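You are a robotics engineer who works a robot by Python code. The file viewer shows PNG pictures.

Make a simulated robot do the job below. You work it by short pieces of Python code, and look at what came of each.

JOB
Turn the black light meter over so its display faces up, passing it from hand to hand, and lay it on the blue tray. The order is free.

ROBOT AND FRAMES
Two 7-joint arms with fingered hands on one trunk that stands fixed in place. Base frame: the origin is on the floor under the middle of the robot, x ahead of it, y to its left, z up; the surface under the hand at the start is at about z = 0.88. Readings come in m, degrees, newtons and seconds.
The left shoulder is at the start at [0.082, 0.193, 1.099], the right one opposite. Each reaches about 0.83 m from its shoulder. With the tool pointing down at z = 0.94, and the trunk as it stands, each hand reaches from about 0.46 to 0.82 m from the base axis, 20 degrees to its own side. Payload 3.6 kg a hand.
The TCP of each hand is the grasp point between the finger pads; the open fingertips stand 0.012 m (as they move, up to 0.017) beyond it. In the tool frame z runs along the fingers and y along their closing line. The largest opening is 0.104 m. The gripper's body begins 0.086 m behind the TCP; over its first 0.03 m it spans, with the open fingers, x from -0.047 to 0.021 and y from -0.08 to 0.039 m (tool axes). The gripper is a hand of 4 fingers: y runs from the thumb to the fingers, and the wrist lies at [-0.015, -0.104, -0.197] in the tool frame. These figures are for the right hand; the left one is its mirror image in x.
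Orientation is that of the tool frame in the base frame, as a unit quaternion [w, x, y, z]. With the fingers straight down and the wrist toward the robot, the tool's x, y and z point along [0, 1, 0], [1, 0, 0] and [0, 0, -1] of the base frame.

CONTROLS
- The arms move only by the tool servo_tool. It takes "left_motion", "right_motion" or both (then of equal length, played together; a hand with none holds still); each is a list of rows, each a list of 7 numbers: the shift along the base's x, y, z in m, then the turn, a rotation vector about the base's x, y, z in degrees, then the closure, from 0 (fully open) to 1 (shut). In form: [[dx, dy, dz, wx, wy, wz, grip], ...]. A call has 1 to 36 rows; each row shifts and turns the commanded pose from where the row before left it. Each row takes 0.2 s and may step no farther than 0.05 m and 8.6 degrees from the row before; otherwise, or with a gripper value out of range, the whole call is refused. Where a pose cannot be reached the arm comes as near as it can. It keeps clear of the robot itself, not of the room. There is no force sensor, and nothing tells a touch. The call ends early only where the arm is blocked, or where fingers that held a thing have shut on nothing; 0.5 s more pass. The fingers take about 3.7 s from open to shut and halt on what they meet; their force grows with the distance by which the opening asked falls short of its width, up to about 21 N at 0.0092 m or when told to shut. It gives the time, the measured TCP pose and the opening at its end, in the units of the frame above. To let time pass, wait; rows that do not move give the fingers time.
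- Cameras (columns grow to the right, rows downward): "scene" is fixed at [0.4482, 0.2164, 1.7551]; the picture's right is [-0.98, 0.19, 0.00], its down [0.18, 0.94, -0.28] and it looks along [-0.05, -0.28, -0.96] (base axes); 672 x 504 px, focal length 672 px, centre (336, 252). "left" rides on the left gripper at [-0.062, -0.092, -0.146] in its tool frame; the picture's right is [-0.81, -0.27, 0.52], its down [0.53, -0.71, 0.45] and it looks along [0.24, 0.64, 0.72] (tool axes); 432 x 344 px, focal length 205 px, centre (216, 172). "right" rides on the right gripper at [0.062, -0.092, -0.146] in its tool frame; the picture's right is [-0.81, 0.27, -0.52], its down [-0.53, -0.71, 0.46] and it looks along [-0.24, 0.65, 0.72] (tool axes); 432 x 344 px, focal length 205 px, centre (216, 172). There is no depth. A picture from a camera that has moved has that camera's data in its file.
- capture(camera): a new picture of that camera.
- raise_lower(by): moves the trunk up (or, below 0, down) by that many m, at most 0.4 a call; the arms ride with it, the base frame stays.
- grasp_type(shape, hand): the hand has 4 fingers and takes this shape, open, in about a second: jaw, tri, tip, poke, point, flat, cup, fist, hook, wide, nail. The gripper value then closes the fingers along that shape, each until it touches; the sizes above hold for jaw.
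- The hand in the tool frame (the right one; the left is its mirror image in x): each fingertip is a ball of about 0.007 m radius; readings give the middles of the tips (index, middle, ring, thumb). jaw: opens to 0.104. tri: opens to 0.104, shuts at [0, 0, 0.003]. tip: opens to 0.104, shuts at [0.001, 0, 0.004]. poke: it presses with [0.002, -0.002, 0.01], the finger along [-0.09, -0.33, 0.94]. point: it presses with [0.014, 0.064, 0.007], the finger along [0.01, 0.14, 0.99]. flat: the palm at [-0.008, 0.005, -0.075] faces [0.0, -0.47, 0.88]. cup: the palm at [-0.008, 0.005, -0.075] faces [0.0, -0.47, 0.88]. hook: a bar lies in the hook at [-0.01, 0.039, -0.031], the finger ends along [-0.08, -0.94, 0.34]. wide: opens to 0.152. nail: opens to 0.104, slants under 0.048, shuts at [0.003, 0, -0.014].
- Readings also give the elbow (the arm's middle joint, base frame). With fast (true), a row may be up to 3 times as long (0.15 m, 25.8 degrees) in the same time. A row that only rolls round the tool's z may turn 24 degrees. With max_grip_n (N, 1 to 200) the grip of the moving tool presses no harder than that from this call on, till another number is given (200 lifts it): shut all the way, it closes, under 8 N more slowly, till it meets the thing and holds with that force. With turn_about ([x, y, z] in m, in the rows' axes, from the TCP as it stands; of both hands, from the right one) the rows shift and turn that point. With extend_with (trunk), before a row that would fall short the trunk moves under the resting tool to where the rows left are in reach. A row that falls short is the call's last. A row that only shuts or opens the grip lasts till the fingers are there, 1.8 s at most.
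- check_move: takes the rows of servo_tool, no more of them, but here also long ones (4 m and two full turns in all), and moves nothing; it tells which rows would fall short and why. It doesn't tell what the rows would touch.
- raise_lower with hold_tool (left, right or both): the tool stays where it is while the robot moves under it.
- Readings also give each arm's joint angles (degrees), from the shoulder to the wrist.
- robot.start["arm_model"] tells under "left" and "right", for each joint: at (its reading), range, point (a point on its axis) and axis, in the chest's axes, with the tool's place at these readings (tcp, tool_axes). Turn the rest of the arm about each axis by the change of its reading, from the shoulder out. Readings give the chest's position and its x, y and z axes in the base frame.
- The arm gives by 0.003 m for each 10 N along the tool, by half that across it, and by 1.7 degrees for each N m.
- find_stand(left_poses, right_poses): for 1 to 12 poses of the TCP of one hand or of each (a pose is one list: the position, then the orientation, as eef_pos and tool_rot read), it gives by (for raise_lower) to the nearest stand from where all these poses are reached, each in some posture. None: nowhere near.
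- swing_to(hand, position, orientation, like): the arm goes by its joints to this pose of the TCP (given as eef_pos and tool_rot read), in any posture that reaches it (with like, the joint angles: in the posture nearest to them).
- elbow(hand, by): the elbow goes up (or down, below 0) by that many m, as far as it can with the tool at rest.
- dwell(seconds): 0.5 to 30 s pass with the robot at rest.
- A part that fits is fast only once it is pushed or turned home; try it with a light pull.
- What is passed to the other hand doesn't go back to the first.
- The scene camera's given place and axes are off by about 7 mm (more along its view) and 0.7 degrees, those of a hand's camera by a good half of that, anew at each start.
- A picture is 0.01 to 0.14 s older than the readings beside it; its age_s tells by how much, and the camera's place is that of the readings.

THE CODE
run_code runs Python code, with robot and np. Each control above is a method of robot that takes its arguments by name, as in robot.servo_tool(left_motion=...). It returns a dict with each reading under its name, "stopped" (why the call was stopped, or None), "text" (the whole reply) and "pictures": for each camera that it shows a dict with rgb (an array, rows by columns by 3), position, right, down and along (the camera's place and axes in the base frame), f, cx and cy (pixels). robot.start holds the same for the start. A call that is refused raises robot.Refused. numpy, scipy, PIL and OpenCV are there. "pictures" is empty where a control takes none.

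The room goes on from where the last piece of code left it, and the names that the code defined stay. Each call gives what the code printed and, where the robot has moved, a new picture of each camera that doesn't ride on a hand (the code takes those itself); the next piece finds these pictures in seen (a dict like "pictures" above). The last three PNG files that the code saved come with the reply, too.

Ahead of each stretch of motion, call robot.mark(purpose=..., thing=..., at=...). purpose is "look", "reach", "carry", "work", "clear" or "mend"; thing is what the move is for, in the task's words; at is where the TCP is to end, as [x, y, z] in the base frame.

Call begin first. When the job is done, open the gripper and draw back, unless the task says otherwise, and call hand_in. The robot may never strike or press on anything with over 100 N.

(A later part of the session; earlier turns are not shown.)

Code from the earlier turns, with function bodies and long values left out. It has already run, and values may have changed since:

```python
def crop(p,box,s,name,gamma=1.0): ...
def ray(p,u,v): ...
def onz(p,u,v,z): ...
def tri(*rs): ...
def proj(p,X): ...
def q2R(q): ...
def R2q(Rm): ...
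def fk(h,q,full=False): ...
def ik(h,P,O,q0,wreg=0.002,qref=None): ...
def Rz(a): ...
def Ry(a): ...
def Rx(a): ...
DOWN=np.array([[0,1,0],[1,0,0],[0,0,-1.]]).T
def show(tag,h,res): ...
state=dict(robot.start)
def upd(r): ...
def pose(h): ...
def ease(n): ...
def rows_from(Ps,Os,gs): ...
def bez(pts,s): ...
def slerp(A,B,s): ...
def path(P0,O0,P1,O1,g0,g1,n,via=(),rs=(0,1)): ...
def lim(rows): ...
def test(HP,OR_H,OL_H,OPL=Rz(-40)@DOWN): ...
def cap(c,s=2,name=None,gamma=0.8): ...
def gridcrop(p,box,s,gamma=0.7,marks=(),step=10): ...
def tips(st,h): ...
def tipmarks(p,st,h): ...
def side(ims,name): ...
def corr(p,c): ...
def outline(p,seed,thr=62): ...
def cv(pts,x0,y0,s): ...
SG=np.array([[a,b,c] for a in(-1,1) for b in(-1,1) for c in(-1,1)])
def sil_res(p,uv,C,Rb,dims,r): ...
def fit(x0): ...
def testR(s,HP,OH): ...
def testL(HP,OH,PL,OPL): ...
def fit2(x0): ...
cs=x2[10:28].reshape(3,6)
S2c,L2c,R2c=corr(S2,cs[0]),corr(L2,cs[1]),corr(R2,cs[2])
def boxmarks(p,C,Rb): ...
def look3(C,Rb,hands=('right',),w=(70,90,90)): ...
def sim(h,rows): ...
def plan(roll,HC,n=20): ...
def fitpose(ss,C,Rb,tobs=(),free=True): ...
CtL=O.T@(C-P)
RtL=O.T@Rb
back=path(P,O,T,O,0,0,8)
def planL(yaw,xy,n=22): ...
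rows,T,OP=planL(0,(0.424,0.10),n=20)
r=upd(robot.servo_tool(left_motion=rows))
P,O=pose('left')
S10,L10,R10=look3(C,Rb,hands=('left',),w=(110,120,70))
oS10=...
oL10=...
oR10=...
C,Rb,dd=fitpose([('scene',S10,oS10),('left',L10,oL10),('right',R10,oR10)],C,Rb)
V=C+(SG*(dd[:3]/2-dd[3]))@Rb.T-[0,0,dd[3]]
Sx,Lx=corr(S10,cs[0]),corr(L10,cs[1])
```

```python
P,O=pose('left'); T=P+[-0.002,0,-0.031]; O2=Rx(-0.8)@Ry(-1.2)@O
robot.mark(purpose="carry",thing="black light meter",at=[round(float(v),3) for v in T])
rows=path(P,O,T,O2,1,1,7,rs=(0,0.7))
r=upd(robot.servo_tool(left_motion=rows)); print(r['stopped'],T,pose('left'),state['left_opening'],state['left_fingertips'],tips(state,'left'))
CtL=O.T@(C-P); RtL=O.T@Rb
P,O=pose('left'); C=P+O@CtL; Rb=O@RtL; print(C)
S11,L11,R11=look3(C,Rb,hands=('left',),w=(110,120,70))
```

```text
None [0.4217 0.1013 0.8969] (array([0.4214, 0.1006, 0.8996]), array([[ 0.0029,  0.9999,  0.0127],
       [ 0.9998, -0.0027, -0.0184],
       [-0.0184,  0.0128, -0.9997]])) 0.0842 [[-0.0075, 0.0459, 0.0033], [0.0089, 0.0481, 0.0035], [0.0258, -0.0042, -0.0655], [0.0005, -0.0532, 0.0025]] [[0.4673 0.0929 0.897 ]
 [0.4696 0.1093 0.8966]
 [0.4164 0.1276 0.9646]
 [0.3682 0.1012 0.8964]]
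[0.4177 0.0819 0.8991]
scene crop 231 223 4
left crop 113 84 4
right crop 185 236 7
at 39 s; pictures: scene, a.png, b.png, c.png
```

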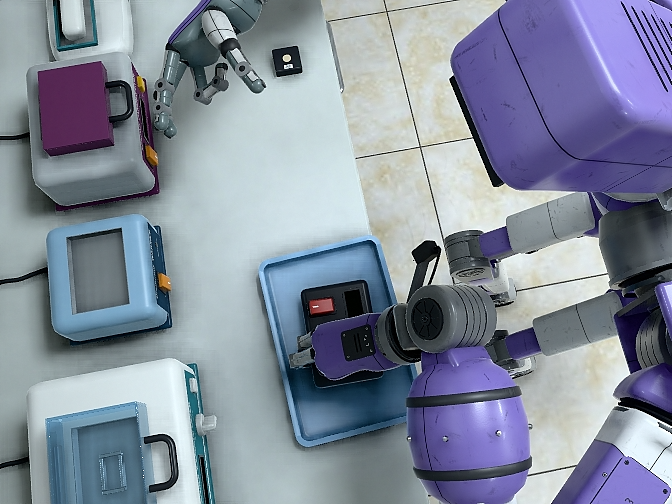

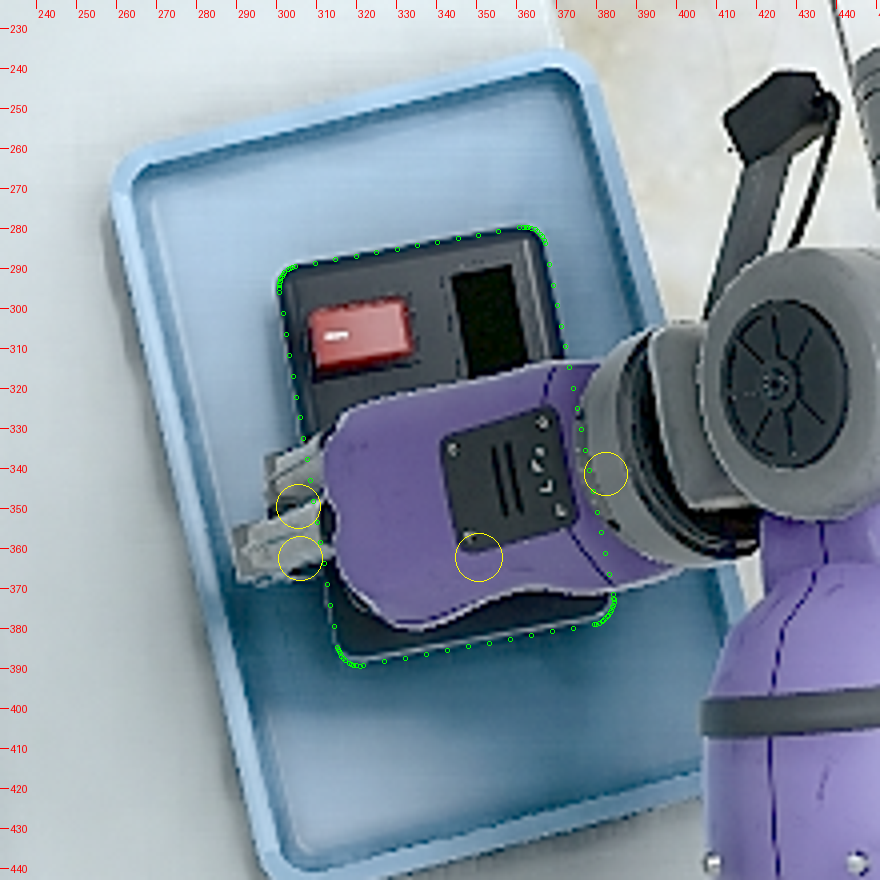

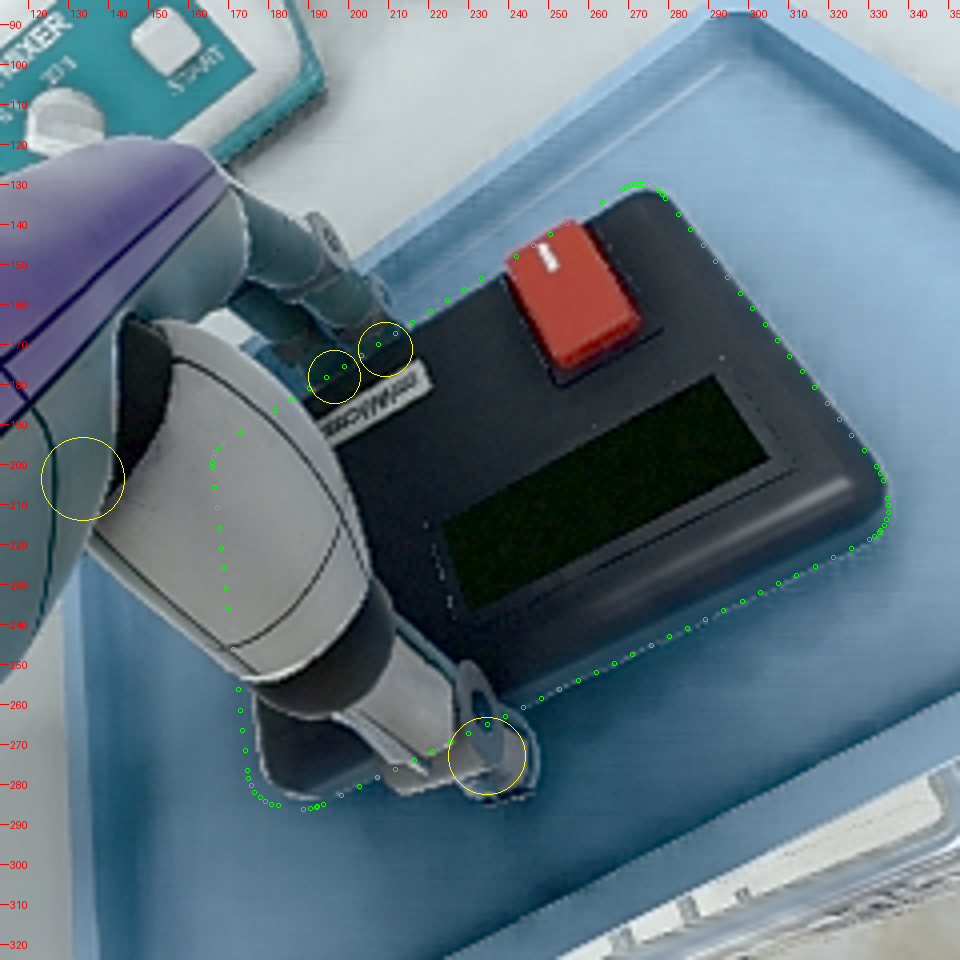

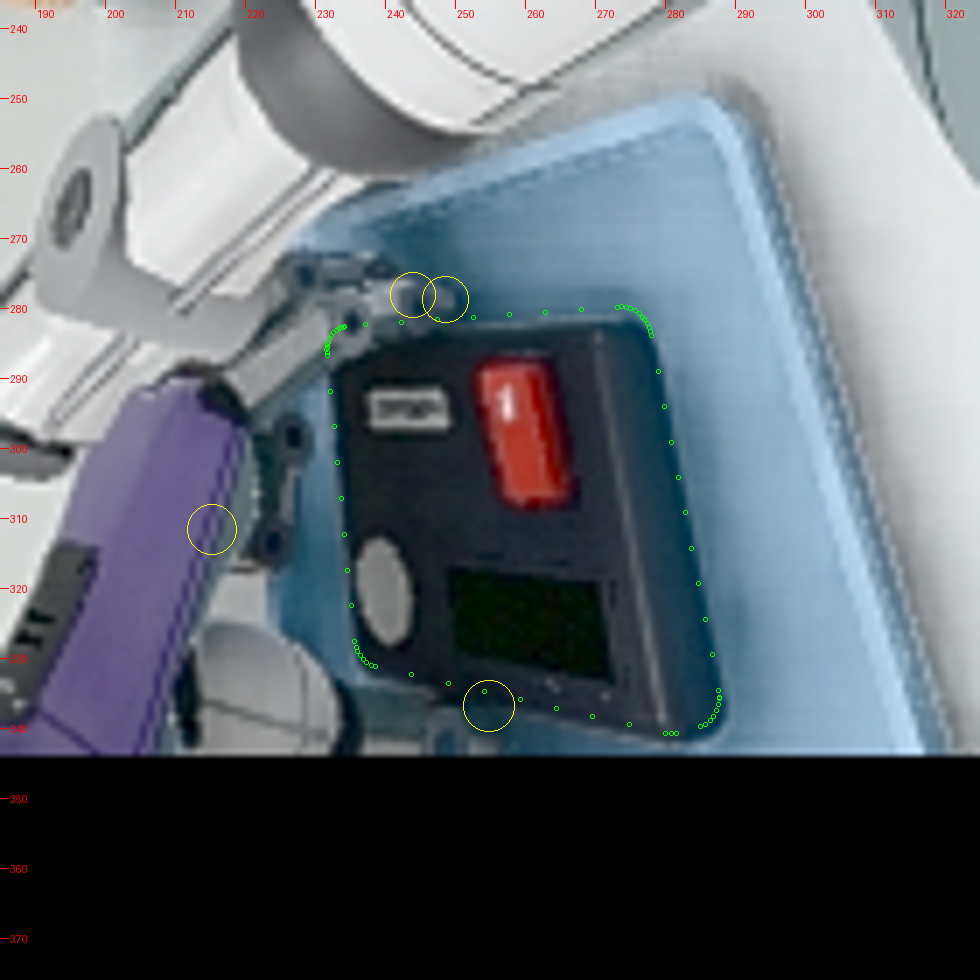

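```python
r=upd(robot.servo_tool(left_motion=[[0,0,-0.002,0,0,0,1],[0,0,-0.0018,0,0,0,1]])); print(r['stopped'],pose('left'),state['left_opening'],state['left_fingertips'])
P,O=pose('left'); C=P+O@CtL; Rb=O@RtL; print(C)
S12,L12,R12=look3(C,Rb,hands=('left',),w=(110,120,70))
def red(p):
    a=np.array(p['rgb']).astype(float); w=np.clip(a[...,0]-1.8*a[...,1]-10,0,15)*(a[...,0]>1.8*a[...,2]); u,v=proj(p,C).astype(int)
    m=np.zeros_like(w); m[max(0,v-80):v+80,u-60:u+60]=1; w*=m; yy,xx=np.indices(w.shape); return np.array([(w*xx).sum(),(w*yy).sum()])/w.sum()
print([red(p) for p in (L10,L11,L12)],[red(p) for p in (R10,R11,R12)])
```

```text
None (array([0.4217, 0.1014, 0.8981]), array([[ 0.0058,  0.9998,  0.0169],
       [ 0.9998, -0.0055, -0.017 ],
       [-0.0169,  0.017 , -0.9997]])) 0.084 [[-0.0094, 0.0464, 0.004], [0.0089, 0.0481, 0.0035], [0.0258, -0.0042, -0.0655], [0.0002, -0.0539, 0.0032]]
[0.4179 0.0828 0.8975]
scene crop 231 224 4
left crop 113 83 4
right crop 185 236 7
[array([255.9965, 158.3971]), array([255.8903, 157.9415]), array([255.4809, 157.6996])] [array([247.0676, 297.8467]), array([259.3678, 297.4461]), array([259.7032, 297.5527])]
at 42 s; pictures: scene, a.png, b.png, c.png
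```

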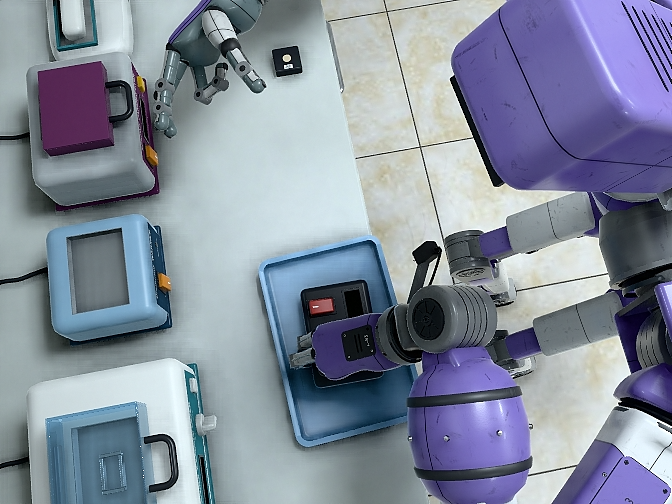

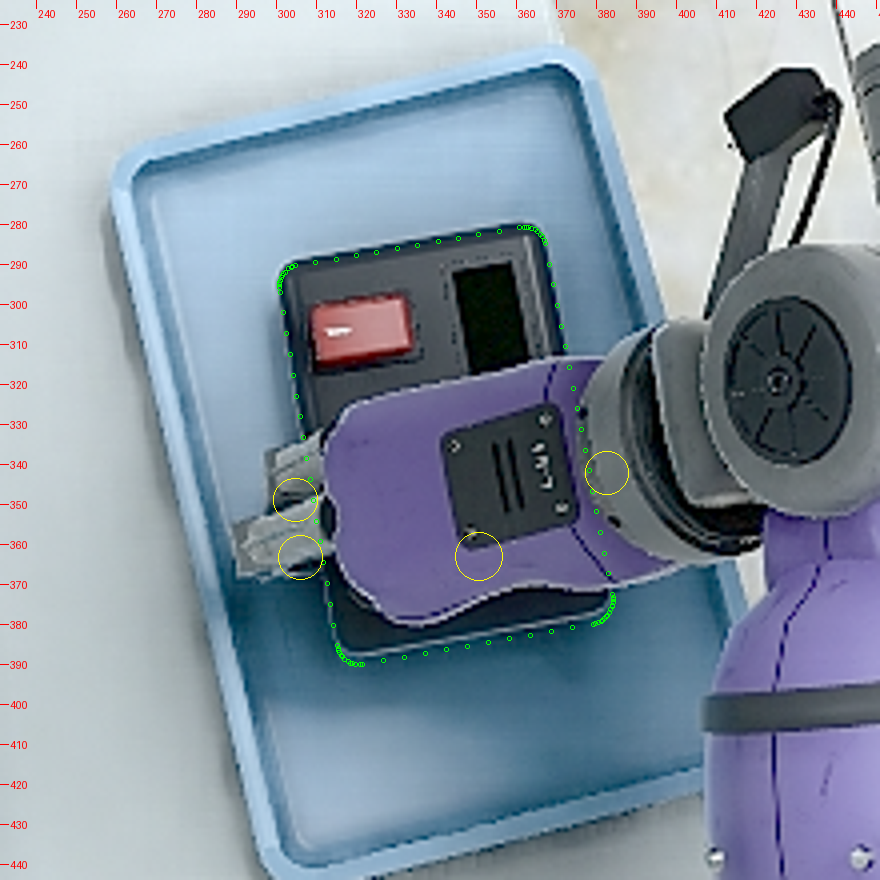

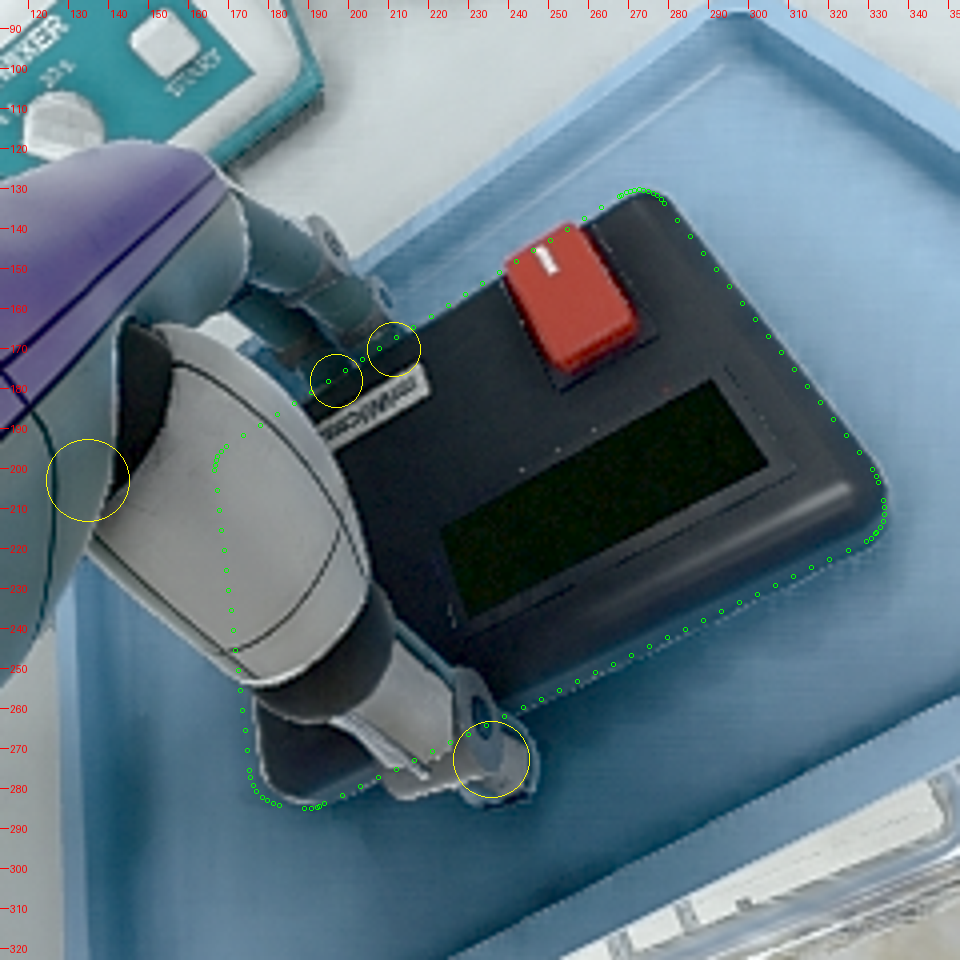

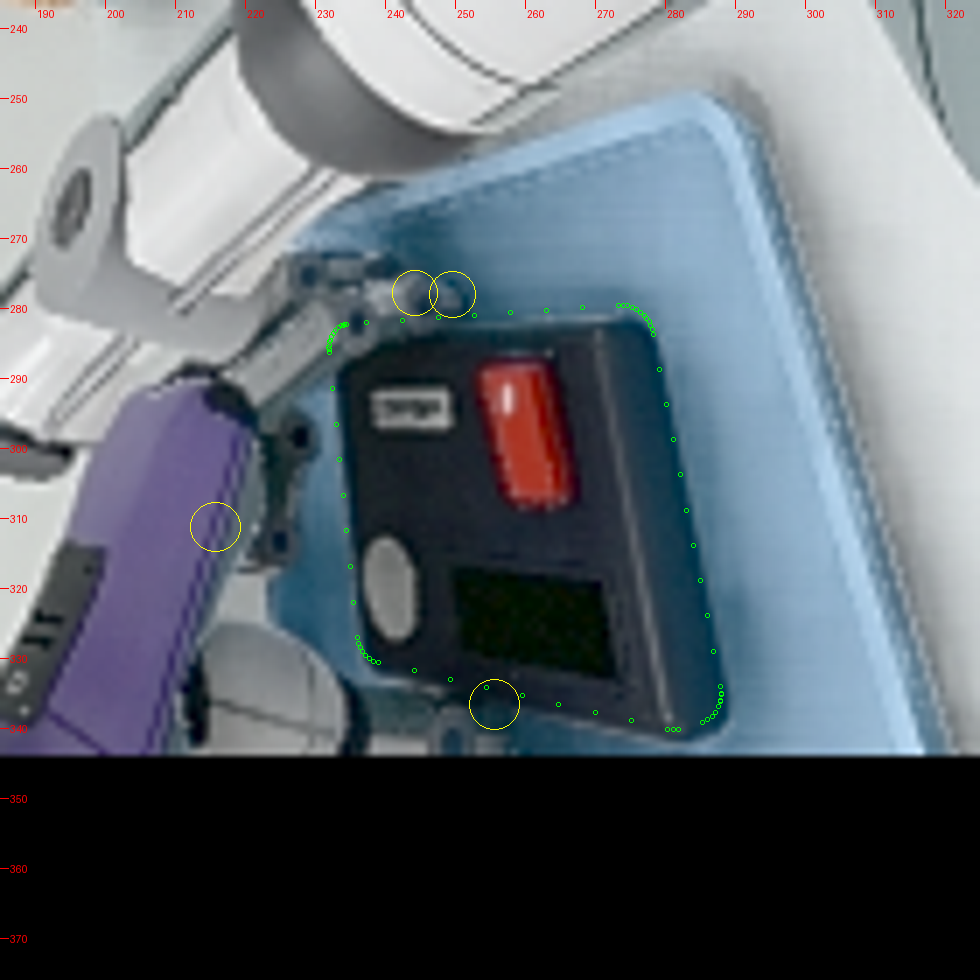

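```python
P,O=pose('left'); T=P+[0.015,0.05,0.14]
rows=[[0,0,0.001,0,0,0,0.0],[0,0,0.001,0,0,0,0.0],[0,0,0,0,0,0,0.0],[0,0,0,0,0,0,0.0],[0,0,0,0,0,0,0.0]]
up=path(P,O,T,O,0,0,10,via=[P+[0,0,0.06],P+[0,0,0.11]])
print(robot.check_move(left_motion=rows+up)['text'].split('\n')[0])
robot.mark(purpose="clear",thing="black light meter",at=[round(float(v),3) for v in T])
r=upd(robot.servo_tool(left_motion=rows)); ft=np.array(state['left_fingertips']); print(r['stopped'],state['left_opening'],ft)
if ft[0,1]>0.055 and ft[1,1]>0.055 and ft[3,1]<-0.057:
    r=upd(robot.servo_tool(left_motion=up)); print(r['stopped'],pose('left')[0])
S13=cap('scene',2,gamma=1);L13=cap('left',2);R13=cap('right',2)
```

```text
every row is in reach
None 0.0957 [[-0.0081  0.0559  0.0044]
 [ 0.009   0.0591  0.0045]
 [ 0.0245 -0.0067 -0.0556]
 [-0.0013 -0.059   0.0011]]
None [0.436  0.1516 1.0383]
at 50 s; pictures: scene, scene.png, left.png, right.png
```

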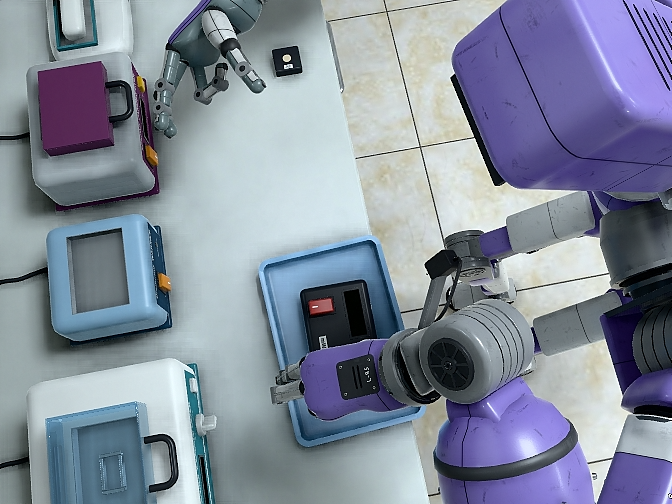

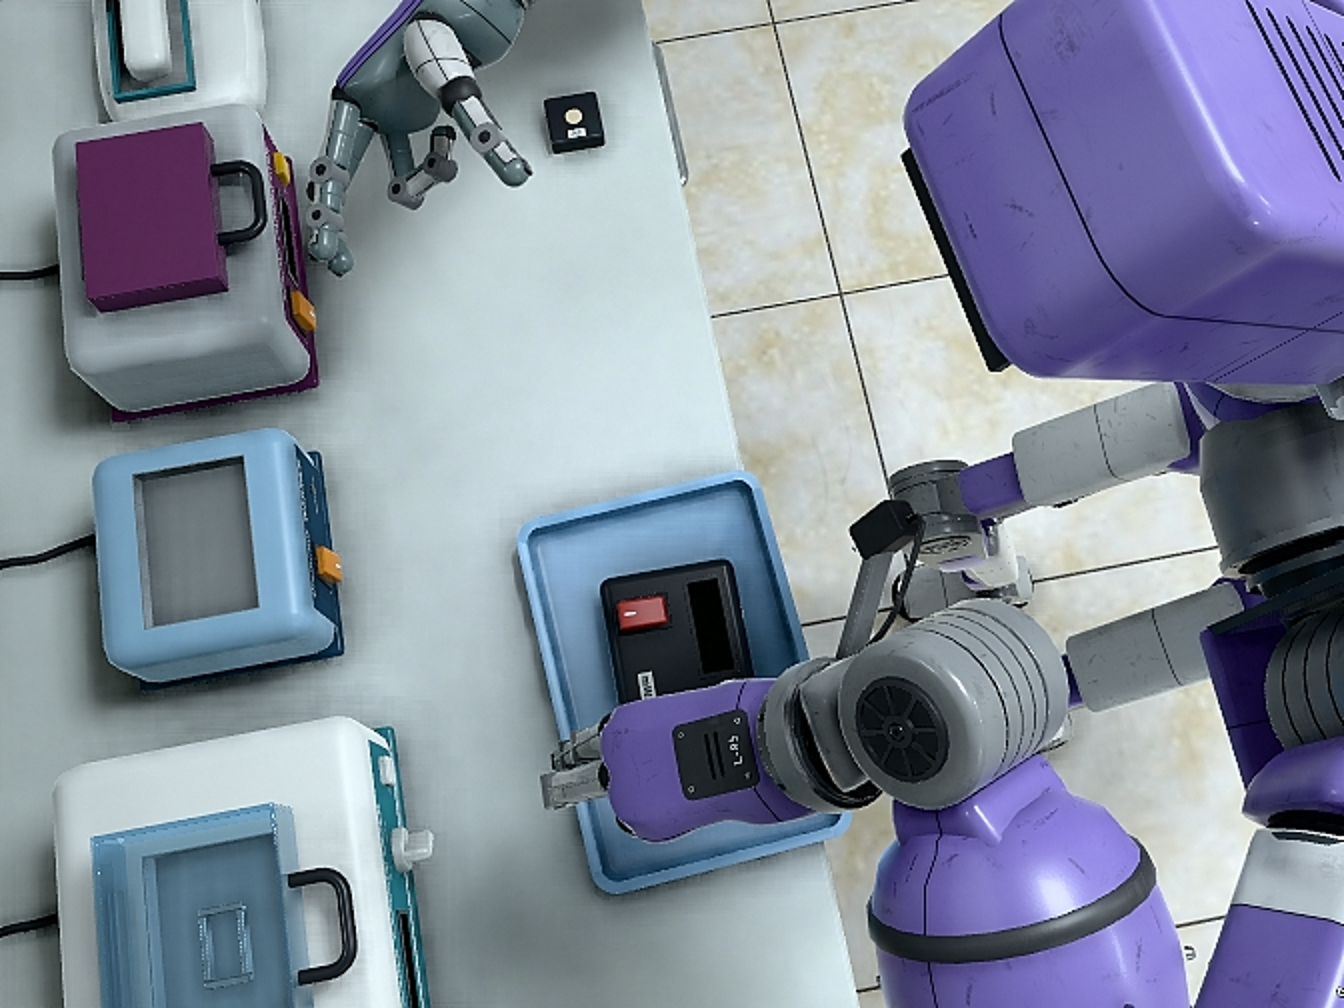

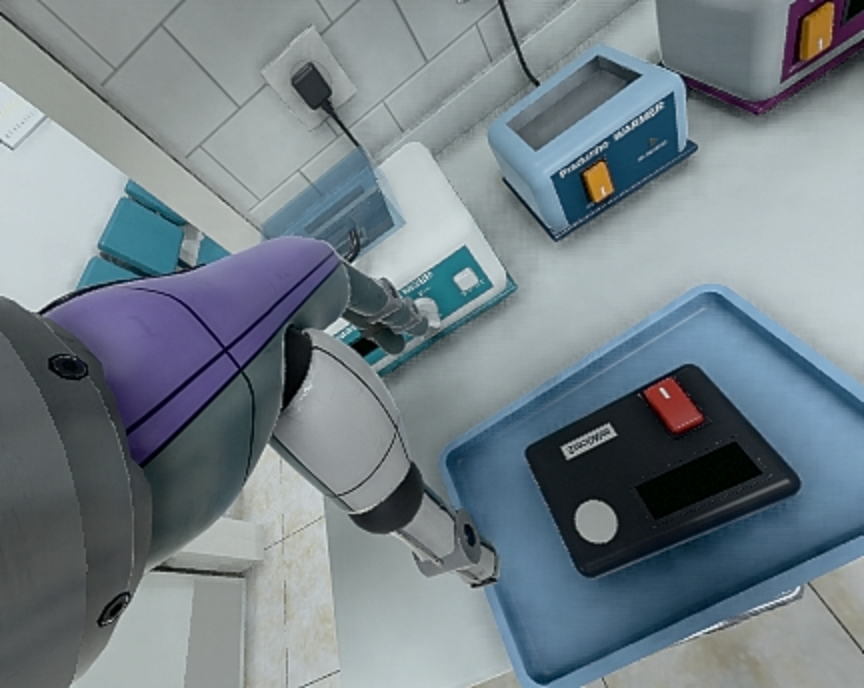

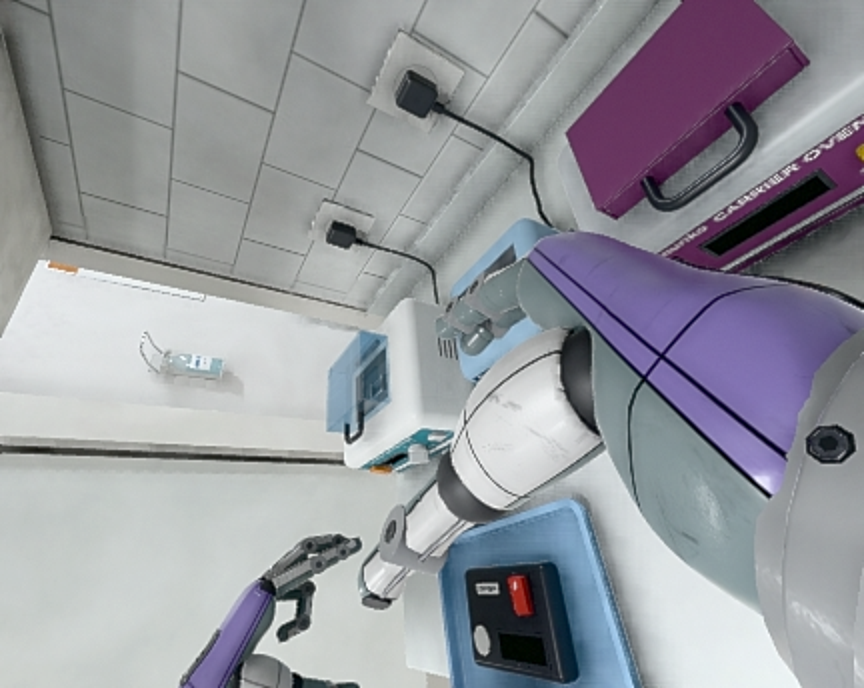

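Request:
hand_in()

```text
Handed in.
```

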